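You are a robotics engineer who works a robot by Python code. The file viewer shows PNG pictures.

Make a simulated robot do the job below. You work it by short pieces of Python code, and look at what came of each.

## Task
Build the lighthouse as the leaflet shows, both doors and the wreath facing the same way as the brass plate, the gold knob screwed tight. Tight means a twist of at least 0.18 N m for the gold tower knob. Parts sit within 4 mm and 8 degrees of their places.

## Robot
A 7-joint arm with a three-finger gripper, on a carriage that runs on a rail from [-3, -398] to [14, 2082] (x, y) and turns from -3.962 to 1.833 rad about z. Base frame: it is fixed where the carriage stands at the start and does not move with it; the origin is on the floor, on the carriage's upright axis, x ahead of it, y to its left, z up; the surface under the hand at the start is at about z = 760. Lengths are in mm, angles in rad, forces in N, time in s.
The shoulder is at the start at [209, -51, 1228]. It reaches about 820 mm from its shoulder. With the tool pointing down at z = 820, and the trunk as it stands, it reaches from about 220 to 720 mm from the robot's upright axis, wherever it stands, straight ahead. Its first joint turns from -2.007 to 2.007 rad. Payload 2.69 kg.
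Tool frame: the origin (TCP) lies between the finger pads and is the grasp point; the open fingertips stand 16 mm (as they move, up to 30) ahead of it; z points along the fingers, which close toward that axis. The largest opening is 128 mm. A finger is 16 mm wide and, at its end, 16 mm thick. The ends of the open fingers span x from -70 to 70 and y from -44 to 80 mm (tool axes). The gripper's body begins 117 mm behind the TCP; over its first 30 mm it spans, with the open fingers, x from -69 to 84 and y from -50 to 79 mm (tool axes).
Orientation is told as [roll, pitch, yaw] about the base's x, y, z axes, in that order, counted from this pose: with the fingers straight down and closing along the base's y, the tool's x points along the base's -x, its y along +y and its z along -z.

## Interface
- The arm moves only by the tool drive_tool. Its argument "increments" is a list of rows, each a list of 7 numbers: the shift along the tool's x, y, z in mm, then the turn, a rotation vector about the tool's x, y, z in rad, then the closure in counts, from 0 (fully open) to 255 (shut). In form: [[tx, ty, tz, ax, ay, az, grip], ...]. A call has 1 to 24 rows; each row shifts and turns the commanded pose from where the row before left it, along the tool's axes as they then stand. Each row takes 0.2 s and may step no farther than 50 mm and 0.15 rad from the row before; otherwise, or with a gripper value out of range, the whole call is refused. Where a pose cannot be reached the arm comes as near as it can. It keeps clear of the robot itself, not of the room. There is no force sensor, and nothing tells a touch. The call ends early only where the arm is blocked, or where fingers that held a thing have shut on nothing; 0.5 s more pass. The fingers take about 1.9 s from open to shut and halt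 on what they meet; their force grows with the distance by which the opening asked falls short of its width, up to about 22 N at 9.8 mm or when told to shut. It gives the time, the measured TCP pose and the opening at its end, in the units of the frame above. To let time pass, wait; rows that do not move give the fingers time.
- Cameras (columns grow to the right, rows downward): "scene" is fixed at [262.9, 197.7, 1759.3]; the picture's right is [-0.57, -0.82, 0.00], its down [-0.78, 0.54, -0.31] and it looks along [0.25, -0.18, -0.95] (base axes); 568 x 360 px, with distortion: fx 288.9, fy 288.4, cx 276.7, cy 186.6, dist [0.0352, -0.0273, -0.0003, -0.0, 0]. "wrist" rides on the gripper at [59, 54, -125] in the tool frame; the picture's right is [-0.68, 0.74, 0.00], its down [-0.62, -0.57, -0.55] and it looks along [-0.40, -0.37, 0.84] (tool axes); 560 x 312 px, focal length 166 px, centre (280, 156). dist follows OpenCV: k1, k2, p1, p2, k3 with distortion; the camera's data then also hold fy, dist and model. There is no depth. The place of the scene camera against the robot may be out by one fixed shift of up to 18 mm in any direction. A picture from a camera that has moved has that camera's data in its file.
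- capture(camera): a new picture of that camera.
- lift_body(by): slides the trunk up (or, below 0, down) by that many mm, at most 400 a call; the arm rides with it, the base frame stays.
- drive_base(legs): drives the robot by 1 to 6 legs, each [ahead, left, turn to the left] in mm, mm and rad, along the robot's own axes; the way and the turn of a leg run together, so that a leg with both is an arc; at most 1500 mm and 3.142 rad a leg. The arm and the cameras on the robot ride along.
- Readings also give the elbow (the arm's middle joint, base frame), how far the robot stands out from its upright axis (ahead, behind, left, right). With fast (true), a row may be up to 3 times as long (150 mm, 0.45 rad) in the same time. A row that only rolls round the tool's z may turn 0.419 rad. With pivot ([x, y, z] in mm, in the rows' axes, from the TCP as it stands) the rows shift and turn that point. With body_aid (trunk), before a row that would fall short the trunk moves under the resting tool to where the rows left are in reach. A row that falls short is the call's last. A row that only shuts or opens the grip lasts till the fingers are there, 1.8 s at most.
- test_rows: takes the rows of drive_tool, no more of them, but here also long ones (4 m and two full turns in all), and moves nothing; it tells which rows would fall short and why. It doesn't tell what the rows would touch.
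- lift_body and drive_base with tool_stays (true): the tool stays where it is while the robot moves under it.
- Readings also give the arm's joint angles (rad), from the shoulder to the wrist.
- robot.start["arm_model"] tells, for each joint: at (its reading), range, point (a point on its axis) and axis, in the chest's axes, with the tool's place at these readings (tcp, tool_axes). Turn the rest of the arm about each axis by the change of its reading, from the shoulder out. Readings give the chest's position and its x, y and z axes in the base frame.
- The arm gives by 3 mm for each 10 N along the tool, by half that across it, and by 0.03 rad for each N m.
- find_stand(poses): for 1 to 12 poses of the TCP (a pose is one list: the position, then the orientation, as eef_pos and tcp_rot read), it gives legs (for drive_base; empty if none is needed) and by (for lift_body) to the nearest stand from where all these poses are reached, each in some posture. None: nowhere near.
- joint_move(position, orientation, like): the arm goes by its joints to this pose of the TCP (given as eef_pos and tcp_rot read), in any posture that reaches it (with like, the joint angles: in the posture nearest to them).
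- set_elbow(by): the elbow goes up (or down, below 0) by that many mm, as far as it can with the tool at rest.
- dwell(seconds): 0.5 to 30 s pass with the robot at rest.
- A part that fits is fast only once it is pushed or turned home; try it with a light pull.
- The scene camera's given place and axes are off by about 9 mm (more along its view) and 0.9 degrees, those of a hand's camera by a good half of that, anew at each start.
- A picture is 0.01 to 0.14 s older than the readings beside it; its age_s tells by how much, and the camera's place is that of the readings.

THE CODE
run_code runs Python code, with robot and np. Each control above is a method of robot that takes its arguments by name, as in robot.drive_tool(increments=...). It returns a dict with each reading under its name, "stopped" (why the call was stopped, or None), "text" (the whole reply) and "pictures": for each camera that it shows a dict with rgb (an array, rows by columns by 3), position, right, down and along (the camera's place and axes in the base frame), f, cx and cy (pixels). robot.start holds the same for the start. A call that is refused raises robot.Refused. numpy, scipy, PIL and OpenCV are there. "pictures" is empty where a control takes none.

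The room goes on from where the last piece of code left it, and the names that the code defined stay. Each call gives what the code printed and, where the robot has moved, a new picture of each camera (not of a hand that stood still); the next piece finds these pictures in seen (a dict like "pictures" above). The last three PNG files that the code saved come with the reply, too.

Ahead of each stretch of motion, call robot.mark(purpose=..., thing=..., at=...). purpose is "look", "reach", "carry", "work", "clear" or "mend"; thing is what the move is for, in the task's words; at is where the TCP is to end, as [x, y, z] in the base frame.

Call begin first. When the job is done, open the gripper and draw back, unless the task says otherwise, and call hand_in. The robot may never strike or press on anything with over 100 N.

Request:
begin()

```text
The code runs in /workdir/runs/start0.
clock: 0.0
eef_pos: [489.8, -367.6, 1061.8]
tcp_rot: [0.001, 0.0, 0.0]
grip_width: 127.9
joint angles: [0.33, 0.517, 0.7, 1.473, -0.309, 1.136, -1.155]
elbow: [348.1, -210.3, 1447.5]
trunk travel left (down, up): [-865.0, 125.0]
robot x, y, heading: [1.0, 0.0, -0.003]
stands out: [570.0, 219.0, 2292.0, 609.0]
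chest position: [-0.3, -0.9, 1248.2]
chest axes: [[1.0, 0.0, 0.0], [0.0, 1.0, 0.0], [0.0, 0.0, 1.0]]
at 0 s; pictures: scene, wrist
```

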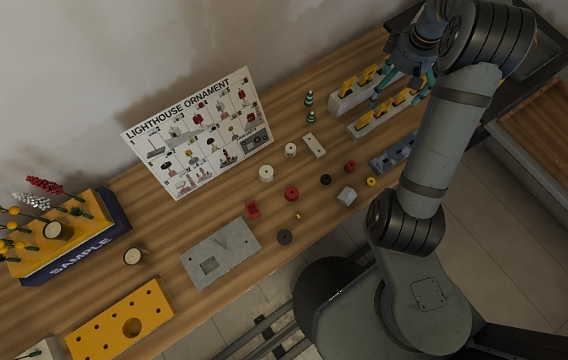

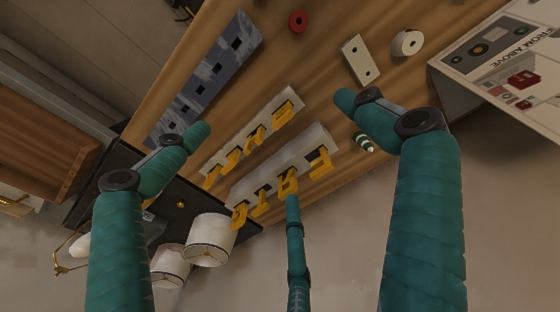

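```python
import cv2
from PIL import Image
print(robot.start.keys())
print(robot.start['text'])
print(robot.start['arm_model'])
P=robot.start['pictures']
for k,v in P.items(): print(k,{a:b for a,b in v.items() if a!='rgb'})
def zoom(im,box,s,name):
    x0,y0,x1,y1=box
    c=cv2.resize(im[y0:y1,x0:x1],None,fx=s,fy=s,interpolation=cv2.INTER_CUBIC)
    Image.fromarray(c).save(name)
zoom(P['scene']['rgb'],(110,55,290,210),7,'a.png')
zoom(P['scene']['rgb'],(170,80,430,300),5,'b.png')
zoom(P['wrist']['rgb'],(0,0,560,312),3,'c.png')
```

```text
dict_keys(['stopped', 'text', 'clock', 'eef_pos', 'tcp_rot', 'grip_width', 'joint angles', 'elbow', 'trunk travel left (down, up)', 'robot x, y, heading', 'stands out', 'chest position', 'chest axes', 'pictures', 'arm_model'])
clock: 0.0
eef_pos: [489.8, -367.6, 1061.8]
tcp_rot: [0.001, 0.0, 0.0]
grip_width: 127.9
joint angles: [0.33, 0.517, 0.7, 1.473, -0.309, 1.136, -1.155]
elbow: [348.1, -210.3, 1447.5]
trunk travel left (down, up): [-865.0, 125.0]
robot x, y, heading: [1.0, 0.0, -0.003]
stands out: [570.0, 219.0, 2292.0, 609.0]
chest position: [-0.3, -0.9, 1248.2]
chest axes: [[1.0, 0.0, 0.0], [0.0, 1.0, 0.0], [0.0, 0.0, 1.0]]
{'at': [0.32917, 0.51749, 0.6997, 1.47271, -0.30892, 1.13586, -1.15558], 'range': [[-1.95477, 1.95477], [-2.35619, 2.35619], [-0.31416, 2.70526], [0.03491, 2.56563], [-2.86234, 2.86234], [-2.86234, 2.86234], [-3.00197, 3.00197]], 'point': [[60.0, 0.0, -100.0], [208.6, -50.8, -20.0], [208.6, -50.8, 0.0], [348.9, -209.5, 197.1], [402.8, -270.4, 183.8], [489.4, -368.3, 94.1], [489.4, -368.3, 24.1]], 'axis': [[0.0, 0.0, -1.0], [0.0, 0.0, -1.0], [0.7491, 0.6625, 0.0], [0.7491, 0.6625, 0.0], [0.5461, -0.6175, -0.5661], [0.7924, 0.3493, -0.5002], [0.0, 0.0, -1.0]], 'slides': [False, False, False, False, False, False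, False], 'tcp': [489.4, -368.3, -185.9], 'tool_axes': [[-1.0, 0.0, 0.0], [0.0, 1.0, 0.0], [0.0, 0.0, -1.0]]}
scene {'position': array([ 262.9,  197.7, 1759.3]), 'right': array([-0.5701, -0.8215,  0.    ]), 'down': array([-0.7814,  0.5423, -0.3087]), 'along': array([ 0.2536, -0.176 , -0.9512]), 'f': 288.9, 'cx': 276.7, 'cy': 186.6, 'fy': 288.4, 'dist': array([ 0.0352, -0.0273, -0.0003, -0.    ,  0.    ]), 'model': 'radial', 'age_s': 0.125}
wrist {'position': array([ 429.2, -314.1, 1186.1]), 'right': array([ 6.769e-01,  7.360e-01, -6.000e-04]), 'down': array([ 0.6157, -0.5658,  0.5483]), 'along': array([ 0.4033, -0.3715, -0.8363]), 'f': 166.5, 'cx': 280.0, 'cy': 156.0, 'age_s': 0.127}
at 0 s; pictures: a.png, b.png, c.png
```

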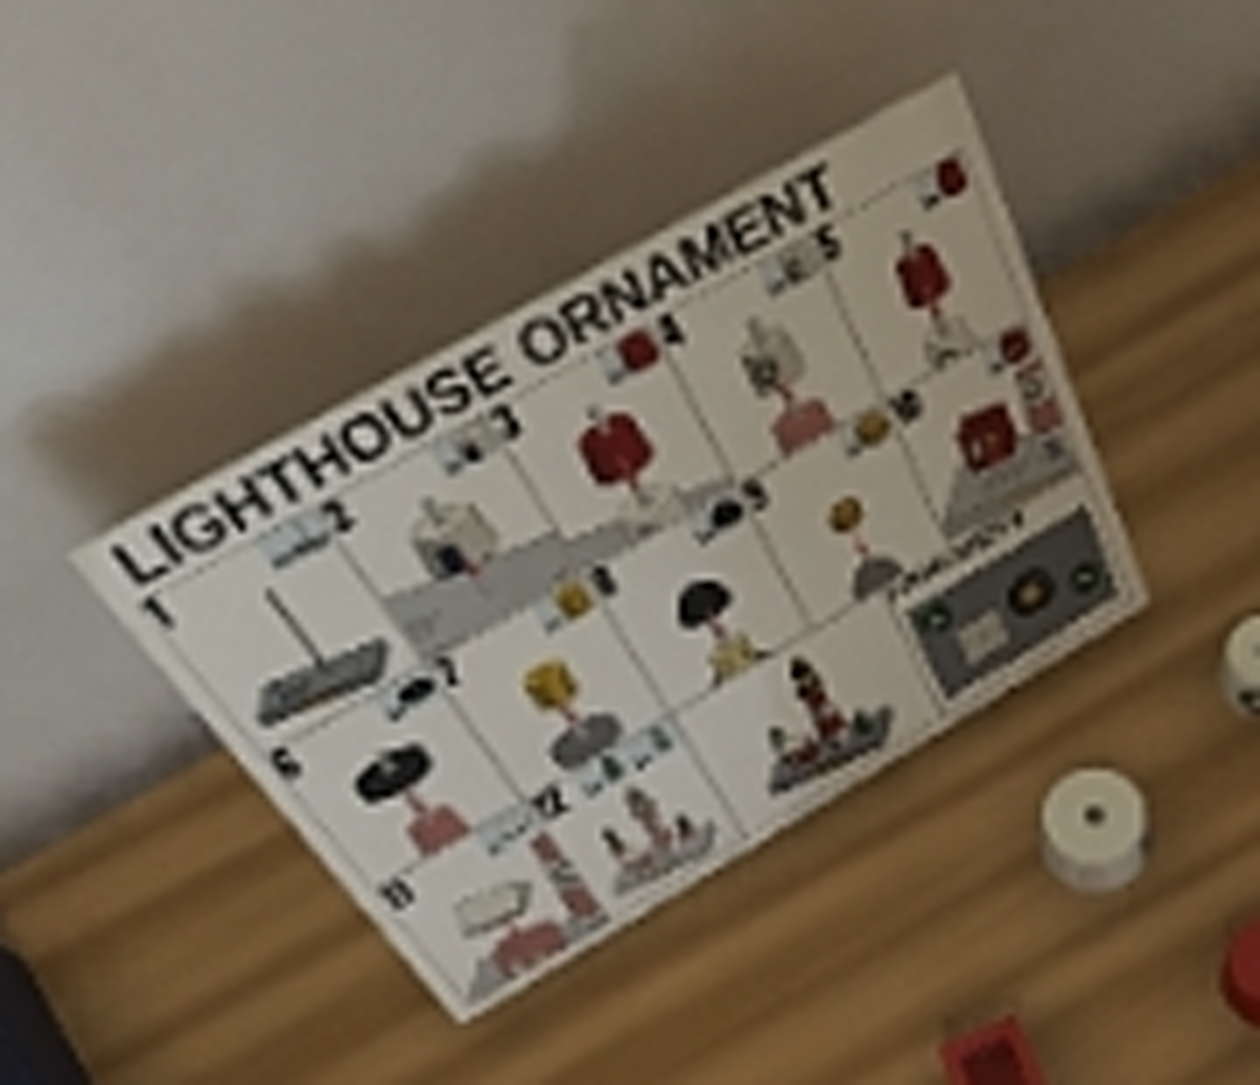

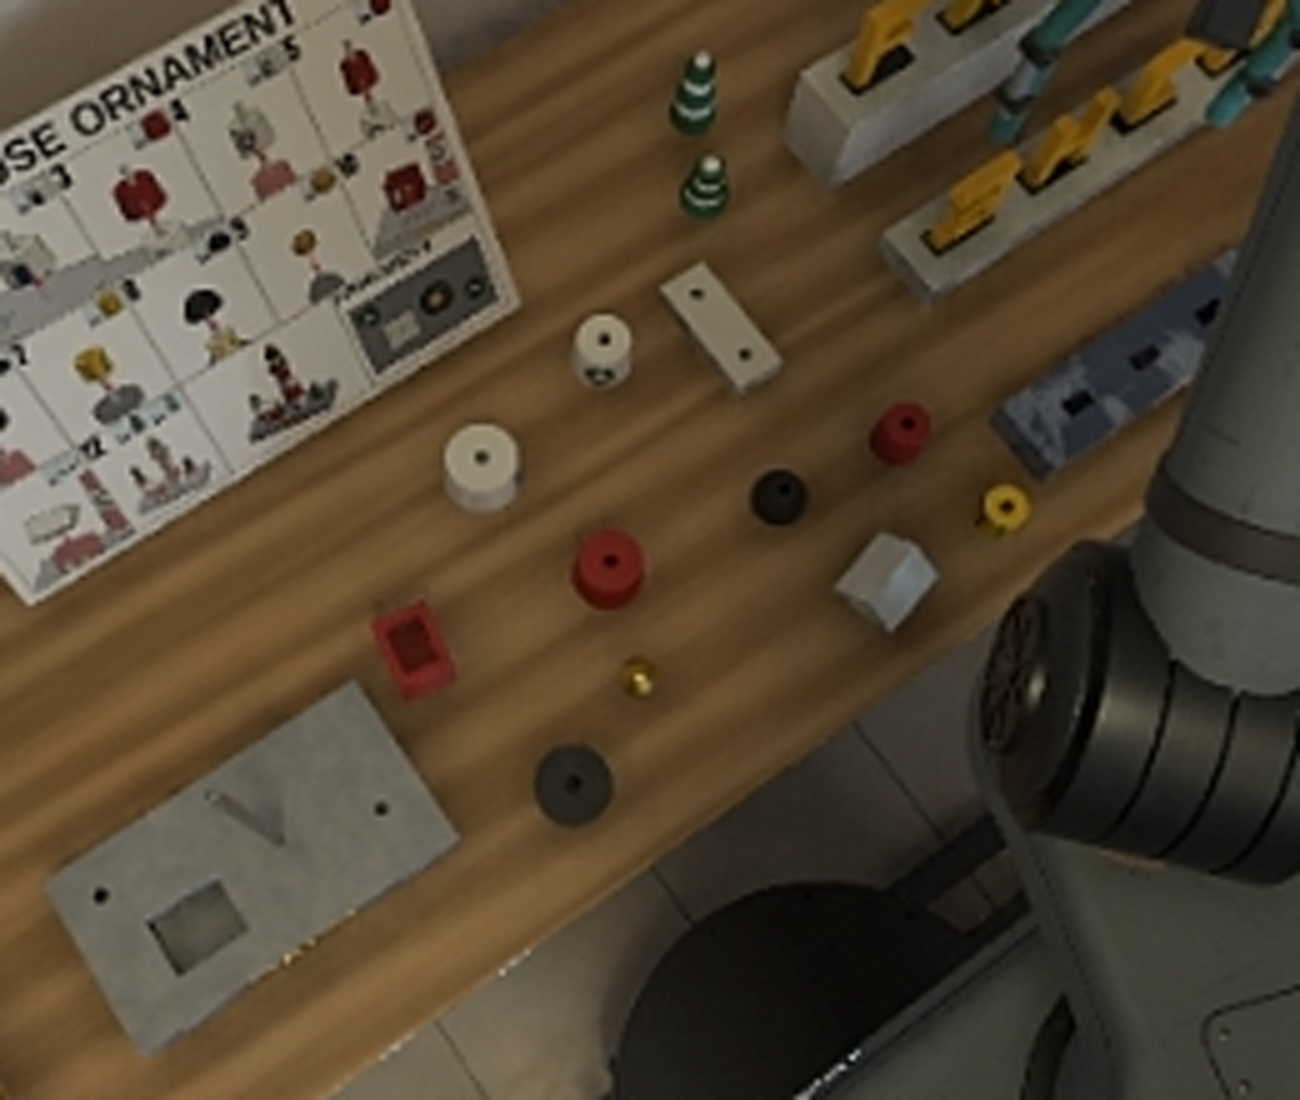

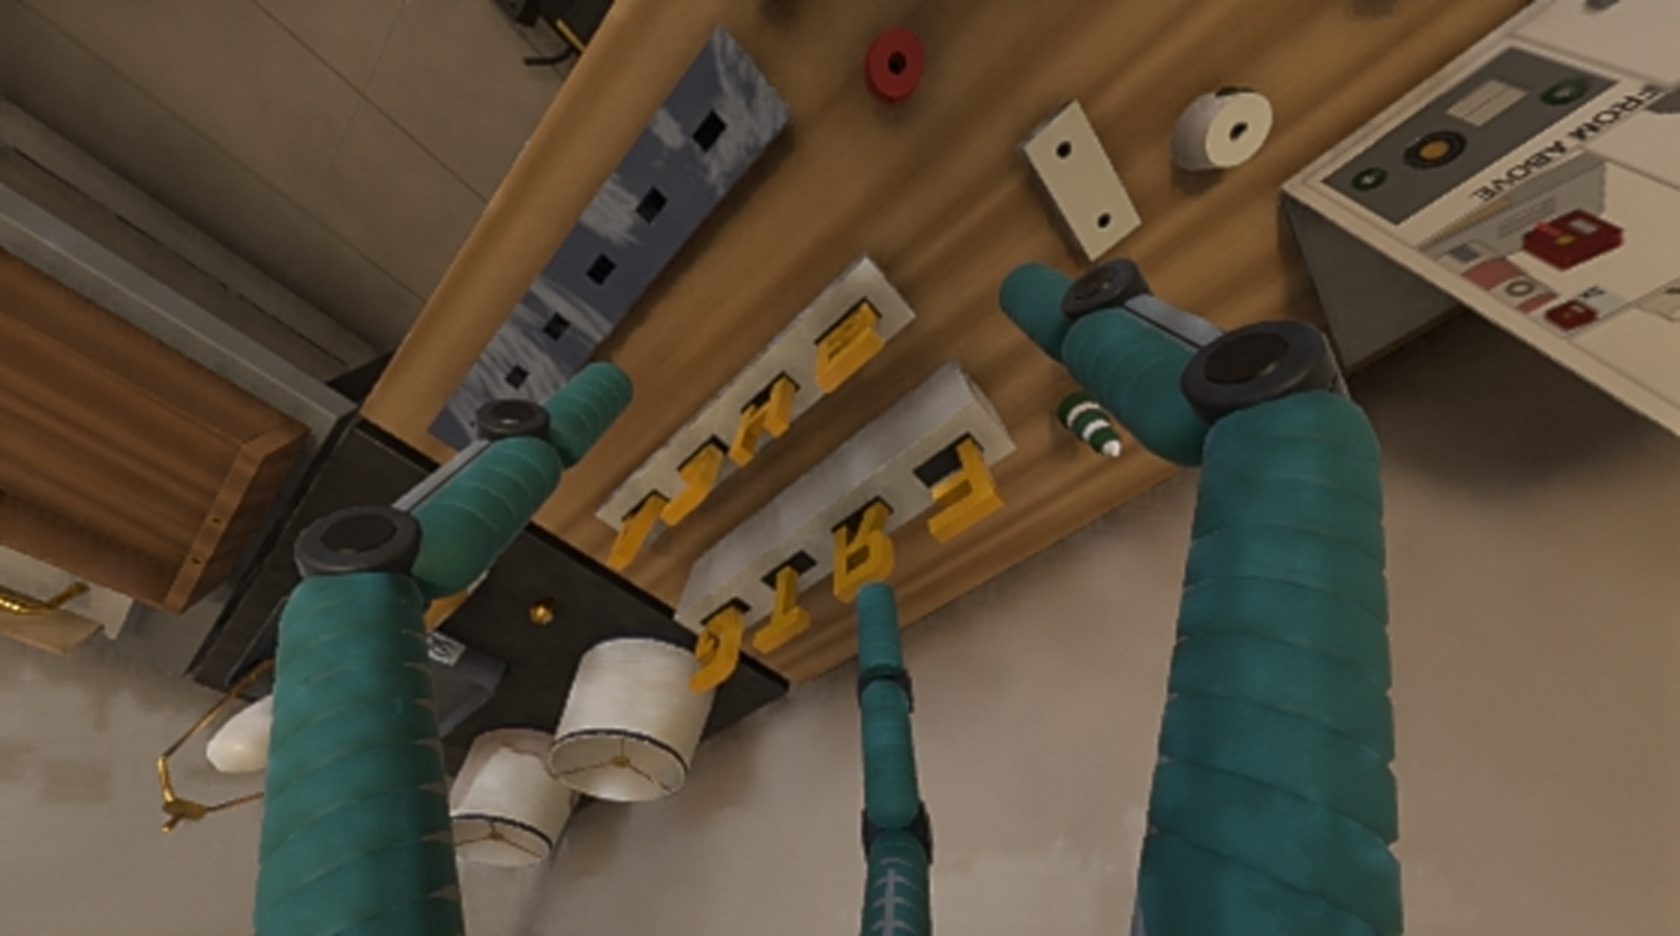

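```python
from scipy.spatial.transform import Rotation as Rot
def avg(cam,n=8):
    L=[robot.capture(camera=cam)['pictures'][cam] for i in range(n)]
    p=dict(L[-1]); p['rgbf']=np.mean([l['rgb'].astype(np.float32) for l in L],0); p['rgb']=np.clip(p['rgbf']+.5,0,255).astype(np.uint8)
    return p
def Kof(p): return np.array([[p['f'],0,p['cx']],[0,p.get('fy',p['f']),p['cy']],[0,0,1.]])
def Rof(p): return np.array([p['right'],p['down'],p['along']])
def proj(p,X):
    X=np.asarray(X,float); sh=X.shape[:-1]
    c=(X.reshape(-1,3)-p['position'])@Rof(p).T
    x=c[:,0]/c[:,2]; y=c[:,1]/c[:,2]
    if 'dist' in p:
        k1,k2,p1,p2,k3=p['dist']; r2=x*x+y*y; d=1+k1*r2+k2*r2*r2+k3*r2**3
        x,y=x*d+2*p1*x*y+p2*(r2+2*x*x), y*d+p1*(r2+2*y*y)+2*p2*x*y
    return np.stack([x*p['f']+p['cx'],y*p.get('fy',p['f'])+p['cy']],-1).reshape(sh+(2,))
def ray(p,u,v):
    if 'dist' in p:
        x,y=cv2.undistortPoints(np.array([[[u,v]]],float),Kof(p),np.array(p['dist'],float))[0,0]
    else: x,y=(u-p['cx'])/p['f'],(v-p['cy'])/p['f']
    d=Rof(p).T@np.array([x,y,1]); return d/np.linalg.norm(d)
def onz(p,u,v,z):
    d=ray(p,u,v); return p['position']+d*(z-p['position'][2])/d[2]
def tri(obs):
    A=np.zeros((3,3));b=np.zeros(3)
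    for p,u,v in obs:
        d=ray(p,u,v);M=np.eye(3)-np.outer(d,d);A+=M;b+=M@p['position']
    X=np.linalg.solve(A,b)
    return X,[np.round(proj(p,X)-[u,v],1) for p,u,v in obs]
np.set_printoptions(precision=2,suppress=True,linewidth=150)
S0=avg('scene',16); W0=avg('wrist',8)
r=robot.capture(camera='scene'); print(r['text'])
zoom(S0['rgb'],(170,80,430,300),5,'b.png')
q=np.float32([[110+68/7,55+548/7],[110+955/7,55+72/7],[110+1148/7,55+603/7],[110+462/7,55+1025/7]])-0.5
H=cv2.getPerspectiveTransform(q,np.float32([[0,0],[1500,0],[1500,1060],[0,1060]]))
im=cv2.warpPerspective(S0['rgbf'],H,(1500,1060),flags=cv2.INTER_LANCZOS4)
Image.fromarray(np.clip(im*1.5,0,255).astype(np.uint8)).save('a.png')
for n,(u,v),z in [('door ring',(481,457),795),('wreath',(604,339),795),('redL',(610,561),795),('redS',(907,423),795),('gal',(573,783),770),('dome',(783,489),780),('lant',(1006,506),785),('knob',(639,678),770),('cot',(411,648),790),('roof',(886,581),775),('tree1',(693,115),760),('tree2',(703,200),760),('rod',(284,843),780),('b1',(45,885),780),('b2',(357,680),780),('b3',(460,836),780),('b4',(146,1053),780),('plate',(720,325),775)]:
    print(n,onz(S0,170+u/5-.5,80+v/5-.5,z))
print([onz(S0,*q[i],760) for i in (2,3)])
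```

```text
taken
door ring [590.9   17.88 795.  ]
wreath [ 616.28 -108.27  795.  ]
redL [475.16 -12.46 795.  ]
redS [ 437.97 -248.14  795.  ]
gal [366.36  95.21 770.  ]
dome [ 451.61 -149.58  780.  ]
lant [ 350.18 -269.82  785.  ]
knob [399.73  15.32 770.  ]
cot [503.39 135.43 790.  ]
roof [ 356.23 -168.57  775.  ]
tree1 [ 748.85 -292.5   760.  ]
tree2 [ 682.37 -252.91  760.  ]
rod [442.57 277.01 780.  ]
b1 [509.17 419.8  780.  ]
b2 [508.14 177.78 780.  ]
b3 [379.53 178.43 780.  ]
b4 [380.79 417.37 780.  ]
plate [ 583.3  -192.84  775.  ]
[array([688.63, -82.84, 760.  ]), array([690.77, 339.87, 760.  ])]
at 0 s; pictures: b.png, a.png
```

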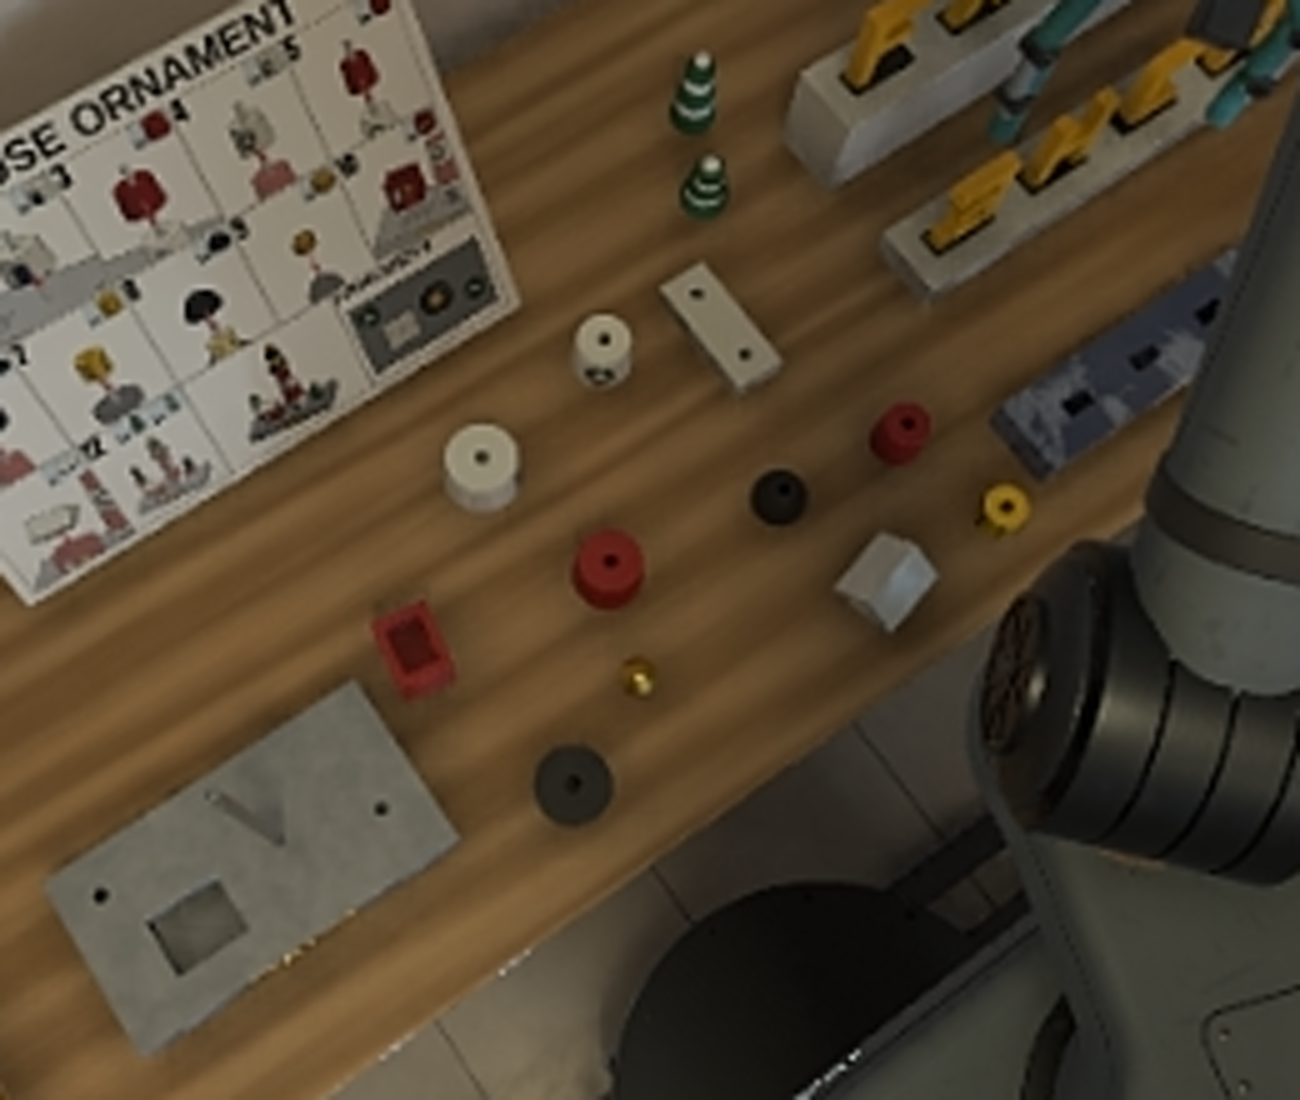

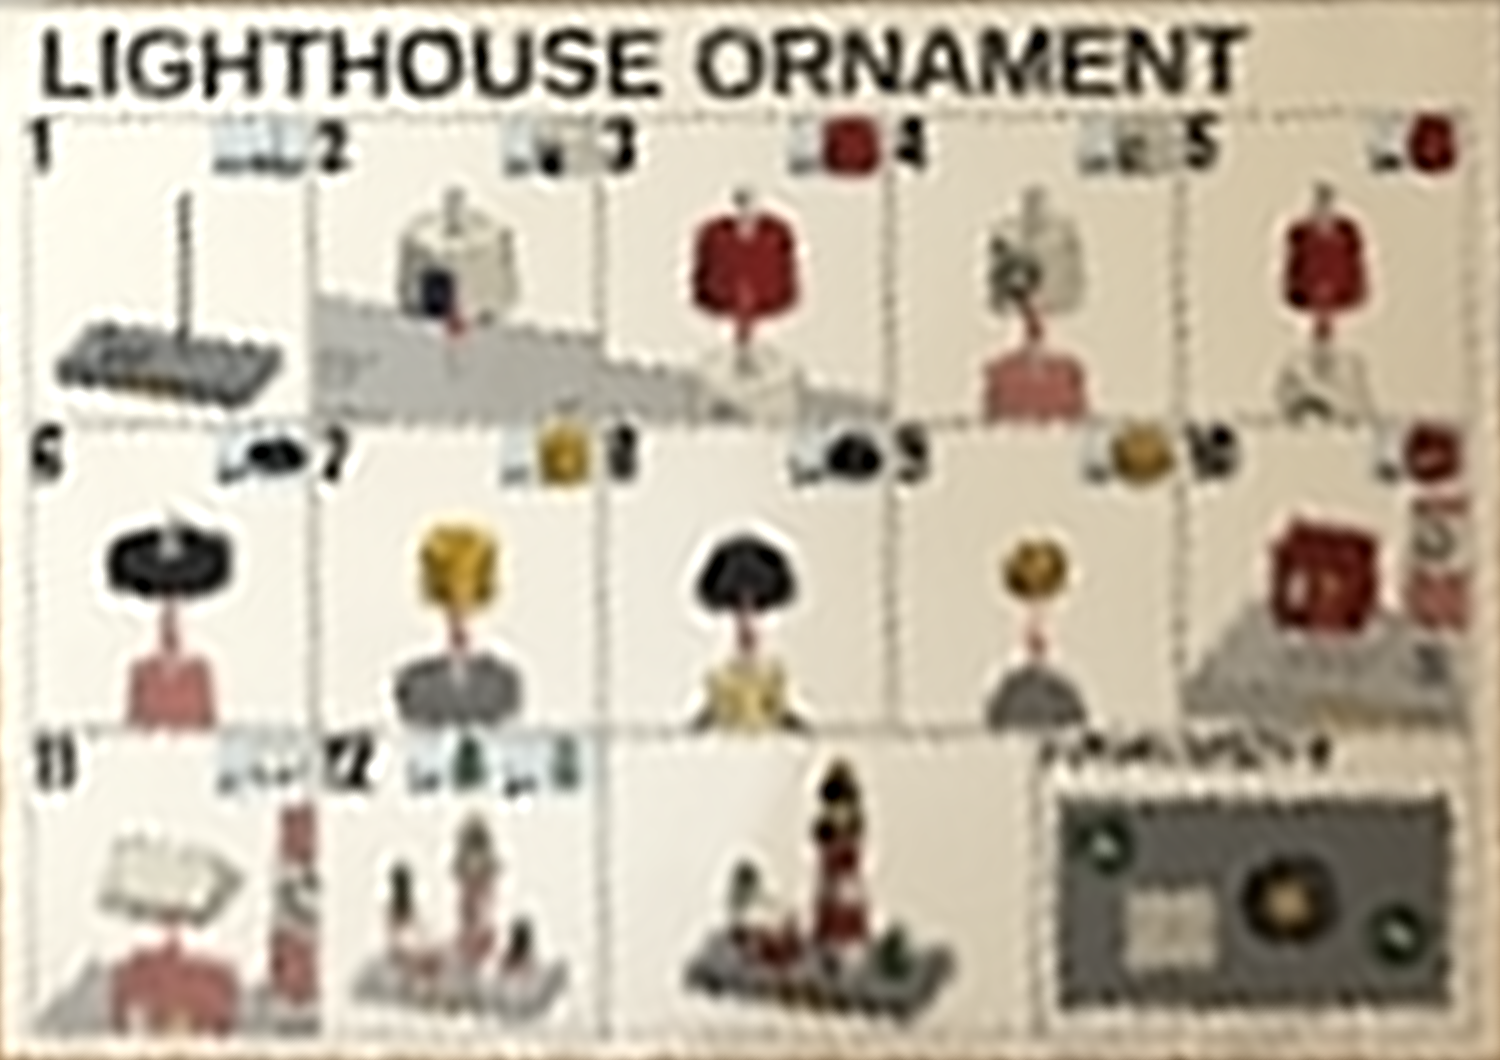

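```python
def sz(u,v): return (S0,170+(u+.5)/5-.5,80+(v+.5)/5-.5)
def wz(p,u,v,s=3,x0=0,y0=0): return (p,x0+(u+.5)/s-.5,y0+(v+.5)/s-.5)
for n,a,b in [('redS',(907,423),(897,63)),('wreath',(604,339),(1238,130)),('h1',(745,354),(1063,149)),('h2',(697,293),(1104,220)),('treetop',(702,55),(1115,454))]:
    print(n,tri([sz(*a),wz(W0,*b)]))
B=onz(*sz(284,843),780)
for z in (940,960,980,1000): print(z,onz(*sz(212,793),z),B)
R0=np.diag([-1.,1,-1])
def Rt(rpy): return Rot.from_euler('xyz',rpy).as_matrix()@R0
AM=robot.start['arm_model']
def fk(q,chest=(0,0,1248.2)):
    R=np.eye(3);t=np.zeros(3);pts=[]
    for i in range(7):
        a=np.array(AM['axis'][i]);a=a/np.linalg.norm(a);p=np.array(AM['point'][i])
        pts.append(R@p+t+chest)
        Ri=Rot.from_rotvec(a*(q[i]-AM['at'][i])).as_matrix()
        t=t+R@(p-Ri@p);R=R@Ri
    return R@np.array(AM['tcp'])+t+chest,R@np.array(AM['tool_axes']).T,pts
for poses in ([[443,277,1060,0,0,.74],[443,277,850,0,0,.74],[591,18,800,0,0,1.5],[616,-108,800,0,0,0.2],[350,-270,790,0,0,0],[366,95,785,0,0,.7],[490,400,830,0,0,.7]],[[740,-285,820,0,0,.7]],[[675,-245,820,0,0,.7]]):
    print(robot.find_stand(poses=poses)['text'])
zoom(np.clip(S0['rgbf']*1.4,0,255).astype(np.uint8),(235,130,335,230),11,'a.png')
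zoom(np.clip(S0['rgbf']*1.4,0,255).astype(np.uint8),(172,205,272,300),11,'b.png')
zoom(np.clip(W0['rgbf']*1.4,0,255).astype(np.uint8),(330,0,560,170),6,'c.png')
```

```text
redS (array([ 431.18, -257.24,  781.42]), [array([2.1, 1.4]), array([4.1, 3. ])])
wreath (array([ 613.7 , -112.03,  778.81]), [array([0.9, 1.8]), array([1.8, 3.3])])
h1 (array([ 548.71, -199.13,  760.48]), [array([1.3, 1.8]), array([2.4, 3.1])])
h2 (array([ 611.54, -199.3 ,  759.33]), [array([0.9, 1.8]), array([1.7, 2.8])])
treetop (array([ 751.16, -294.51,  826.86]), [array([0. , 0.8]), array([0.2, 1.1])])
940 [459.51 282.61 940.  ] [442.1  276.91 780.  ]
960 [454.71 280.54 960.  ] [442.1  276.91 780.  ]
980 [449.91 278.47 980.  ] [442.1  276.91 780.  ]
1000 [ 445.11  276.39 1000.  ] [442.1  276.91 780.  ]
legs: [[0.5, 68.5, 0.0], [0.0, 0.0, 0.262]]
by: -100.0
legs: None
by: None
legs: [[-1.0, -150.0, 0.0]]
by: -100.0
at 0 s; pictures: scene, wrist, a.png, b.png, c.png
```

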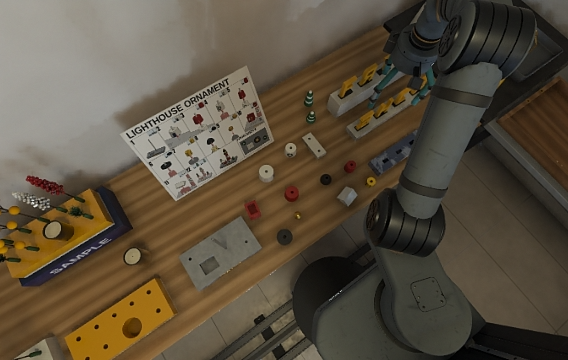

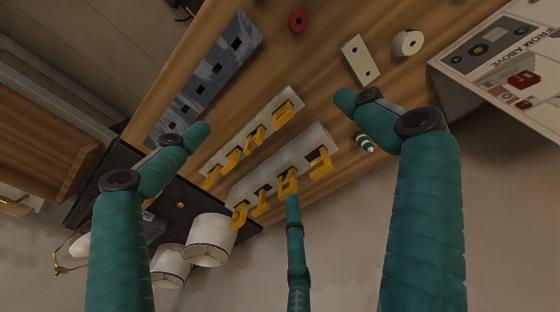

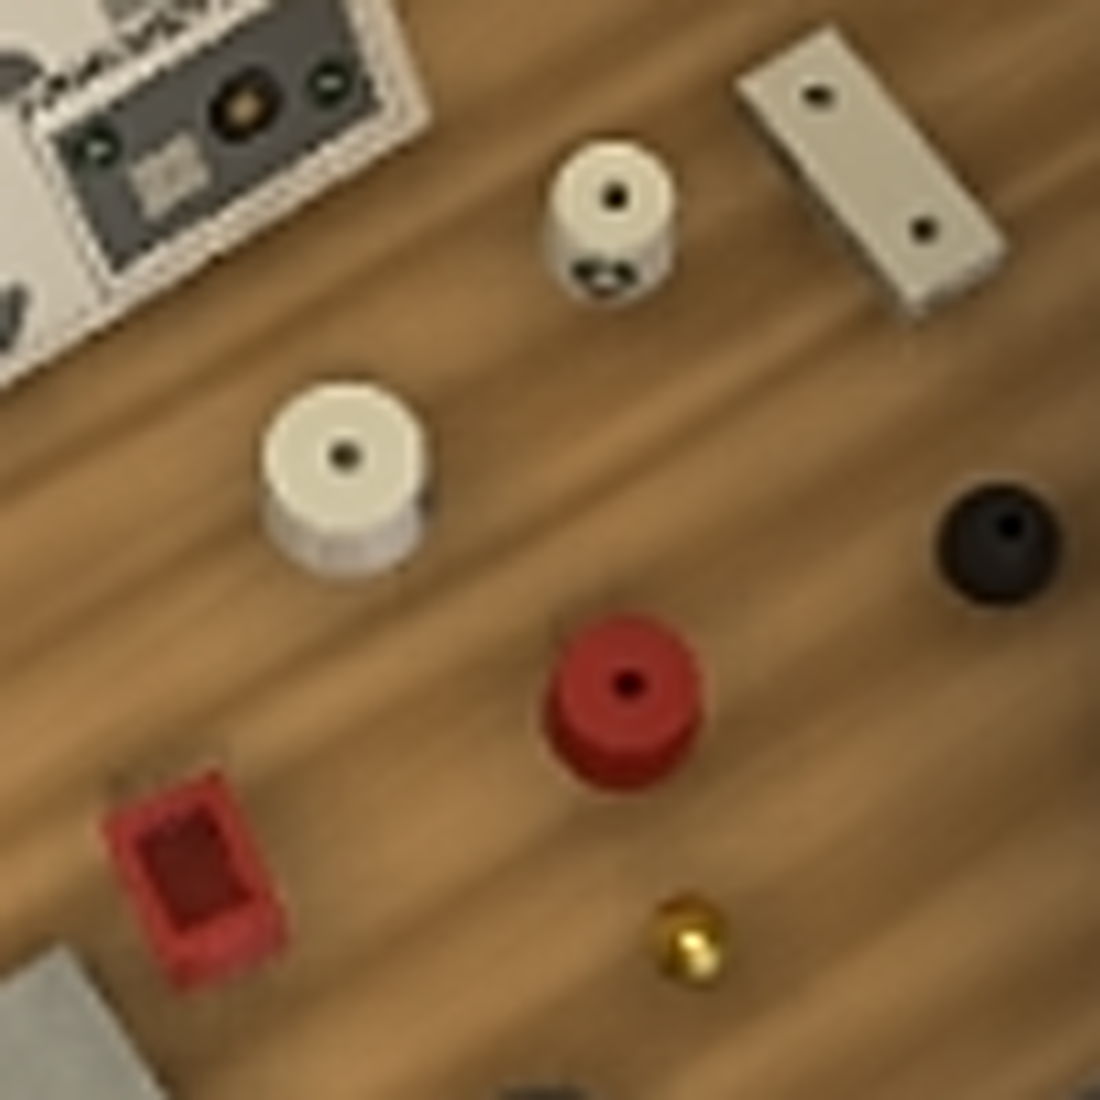

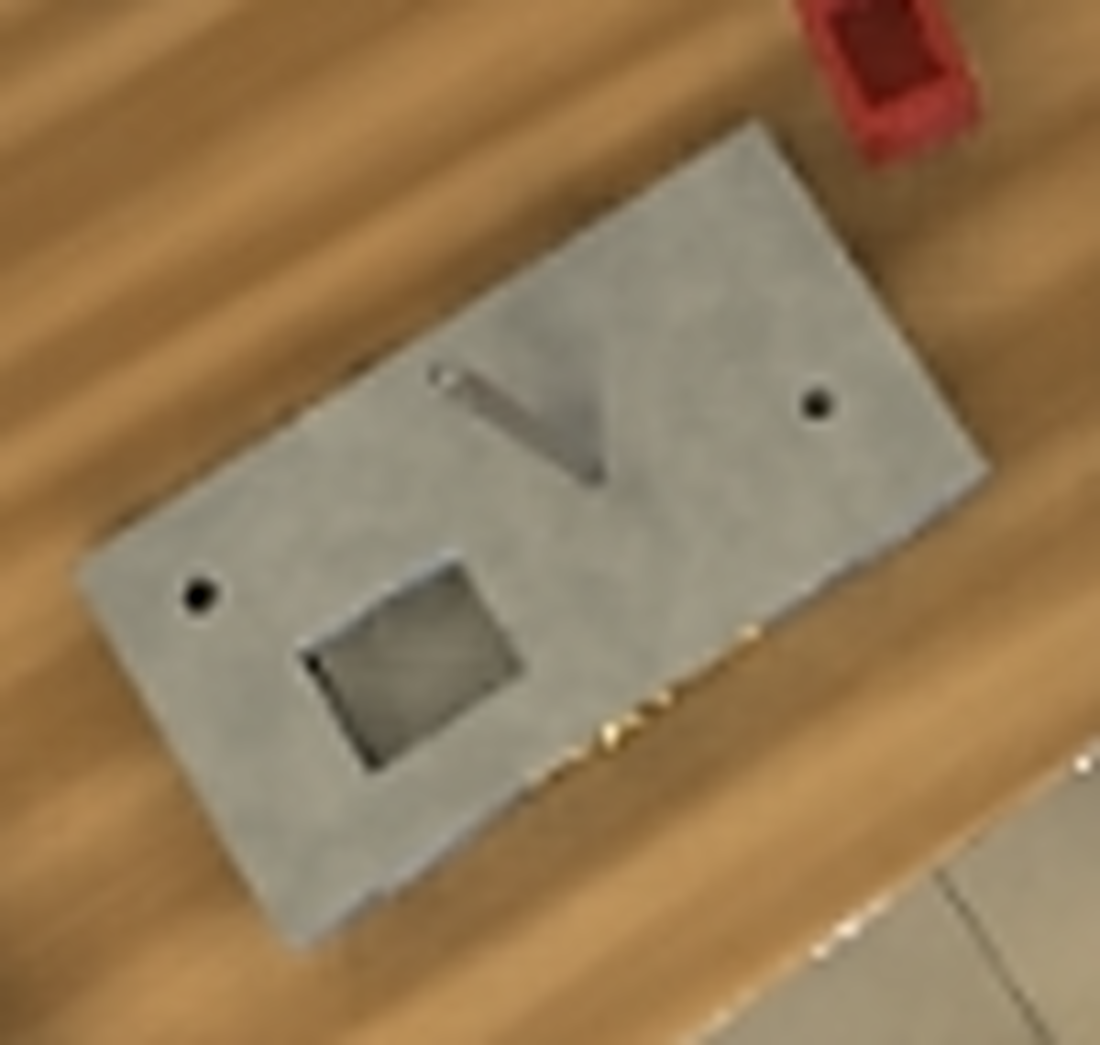

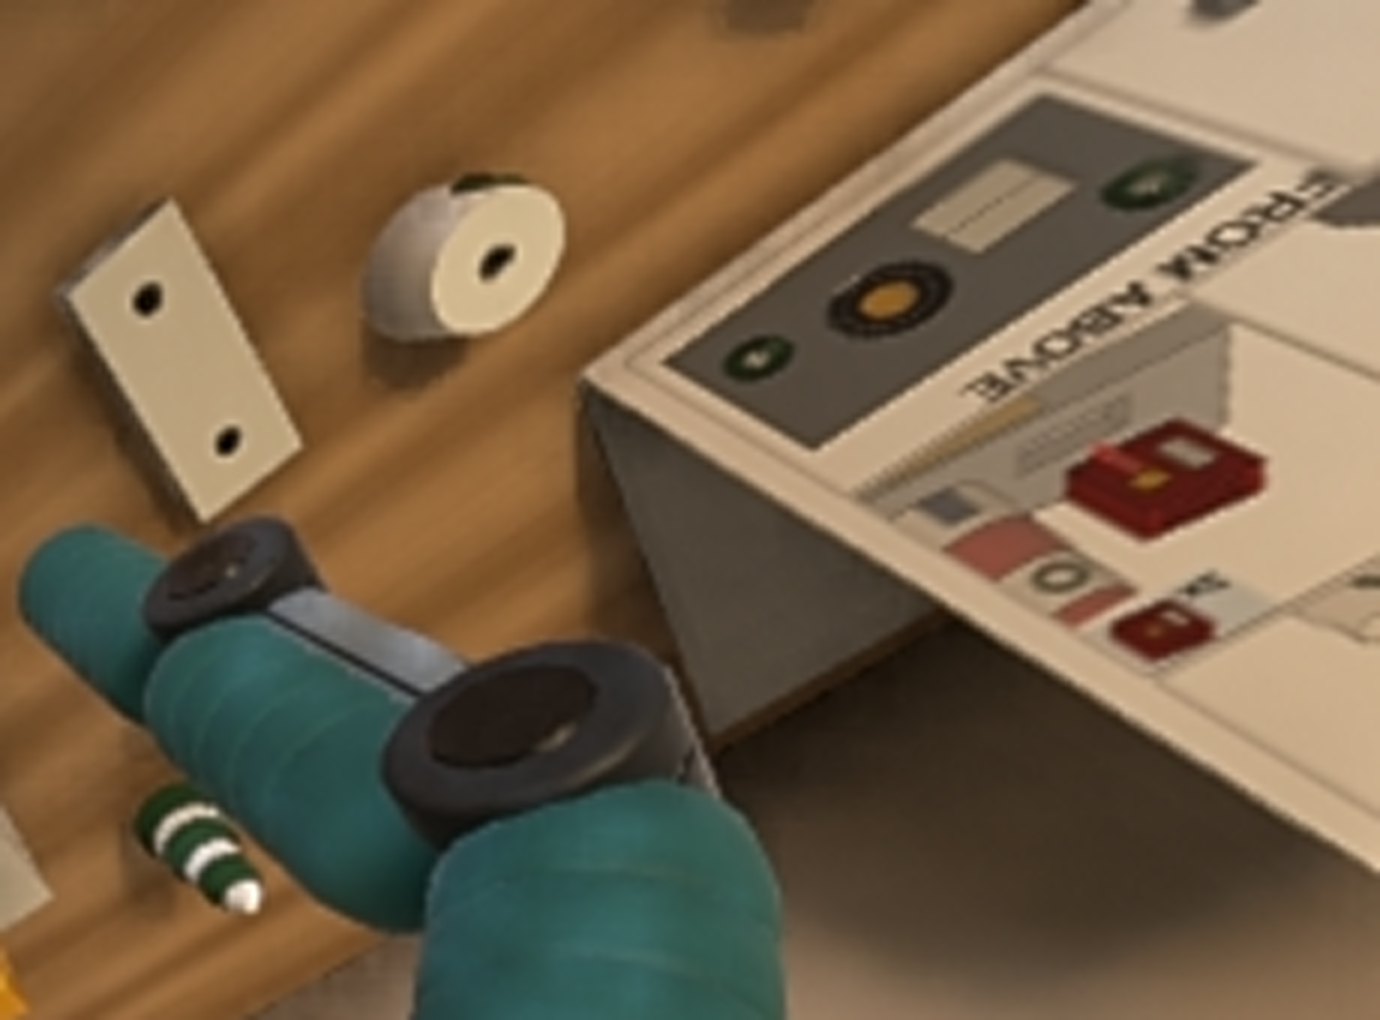

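```python
from scipy.interpolate import PchipInterpolator
from scipy.optimize import least_squares
ST={'p':np.array(robot.start['eef_pos'],float),'R':Rt(robot.start['tcp_rot']),'g':0,'last':robot.start}
VIEWS=[]
def keep(p,r,name):
    p['tp']=np.array(r['eef_pos'],float);p['tR']=Rt(r['tcp_rot']);p['w']=r['grip_width'];p['name']=name;p['cp']=ST['p'].copy();p['cR']=ST['R'].copy();VIEWS.append(p);return p
keep(W0,robot.start,'start')
def snap(name,n=6):
    p=keep(avg('wrist',n),ST['last'],name);print('view',len(VIEWS)-1,name);return p
def rpy(R): return Rot.from_matrix(R@R0).as_euler('xyz')
def plan(wps,v=40,w=0.13,g=None,gspan=(0,1),blend=25):
    # wps: list of (pos, yaw | rpy | R). rounded corners, eased speed
    Ps=[ST['p']];Rs=[ST['R']]
    for p,o in wps:
        Ps.append(np.array(p,float))
        Rs.append(Rs[-1] if o is None else Rt([0,0,o]) if np.isscalar(o) else (o if np.shape(o)==(3,3) else Rt(o)))
    pp=[Ps[0]];qq=[Rot.from_matrix(Rs[0]).as_quat()];ds=0.02
    for i in range(len(Ps)-1):
        rv=Rot.from_matrix(Rs[i].T@Rs[i+1]).as_rotvec()
        L=max(np.linalg.norm(Ps[i+1]-Ps[i])/v,np.linalg.norm(rv)/w,ds);n=int(np.ceil(L/ds))
        for k in range(1,n+1):
            pp.append(Ps[i]+(Ps[i+1]-Ps[i])*k/n);q=Rot.from_matrix(Rs[i]@Rot.from_rotvec(rv*k/n).as_matrix()).as_quat()
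            qq.append(q if q@qq[-1]>0 else -q)
    A=np.hstack([pp,qq]);m=int(blend/v/ds)
    if len(wps)>1 and m>0:
        m=min(m,len(A)-1)
        E=np.vstack([2*A[0]-A[m:0:-1],A,2*A[-1]-A[-2:-m-2:-1]]);k=np.ones(2*m+1)/(2*m+1)
        A=np.stack([np.convolve(E[:,j],k,'valid') for j in range(7)],1)
    L=(len(A)-1)*ds;n=max(1,int(np.ceil(L)))
    while True:
        sp=np.minimum(1,np.minimum(np.arange(1,n+1),np.arange(n,0,-1))/2.5)
        if sp.sum()>=L: break
        n+=1
    s=np.cumsum(sp)/sp.sum()
    rows=[];p0,Ra=ST['p'],ST['R'];g1=ST['g'] if g is None else g
    for si in s:
        a=np.array([np.interp(si*(len(A)-1),np.arange(len(A)),A[:,j]) for j in range(7)])
        p1,Rb=a[:3],Rot.from_quat(a[3:]).as_matrix()
        f=np.clip((si-gspan[0])/max(gspan[1]-gspan[0],1e-6),0,1)
        rows.append([*map(float,Ra.T@(p1-p0)),*map(float,Rot.from_matrix(Ra.T@Rb).as_rotvec()),int(round(ST['g']+(g1-ST['g'])*f))]);p0,Ra=p1,Rb
    return rows
def report(r):
    print('t',r['clock'],'pos',r['eef_pos'],'rot',r['tcp_rot'],'w',r['grip_width'],'| err',np.array(r['eef_pos'])-ST['p'],np.round(Rot.from_matrix(Rt(r['tcp_rot'])@ST['R'].T).as_rotvec()*1000,1),'q',r['joint angles'],'STOP' if r['stopped'] else '',r['stopped'] or '')
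def send(rows,**kw):
    for i in range(0,len(rows),24):
        ch=rows[i:i+24];r=robot.drive_tool(increments=ch,**kw);ST['last']=r
        for x in ch:
            ST['p']=ST['p']+ST['R']@np.array(x[:3]);ST['R']=ST['R']@Rot.from_rotvec(x[3:6]).as_matrix();ST['g']=x[6]
        report(r)
        if r['stopped']:
            print(r['text']);ST['p']=np.array(r['eef_pos'],float);ST['R']=Rt(r['tcp_rot']);raise RuntimeError('stopped')
    return r
def go(wps,**kw): return send(plan(wps,**kw))
def grip(g): return send([[0,0,0,0,0,0,int(g)]])
def show(p,name,box=(0,0,560,312),s=3,gain=1.3): zoom(np.clip(p['rgbf']*gain,0,255).astype(np.uint8),box,s,name)
print(robot.test_rows(increments=plan([((500,-210,1030),0.8),((540,-70,970),1.5),((590,15,810),1.57)]))['text'])
robot.mark(purpose='reach',thing='white ring with the door',at=[590,15,812])
go([((500,-210,1030),0.8)]);show(snap('a1'),'a.png')
go([((540,-70,970),1.5)],g=50);show(snap('a2'),'b.png')
```

```text
every row is in reach
t 2.1 pos [498.1, -211.3, 1031.1] rot [-0.005, -0.002, 0.803] w 127.9 | err [-1.9 -1.3  1.1] [-2. -5.  3.] q [0.117, 0.482, 0.524, 1.988, -0.183, 0.726, -1.592]  
view 1 a1
t 4.0 pos [538.5, -69.4, 969.2] rot [-0.001, 0.003, 1.502] w 102.3 | err [-1.5  0.6 -0.8] [-3.1 -0.8  2. ] q [-0.052, 0.288, 0.674, 2.066, -0.124, 0.464, -1.852]  
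view 2 a2
at 4 s; pictures: scene, wrist, a.png, b.png
```

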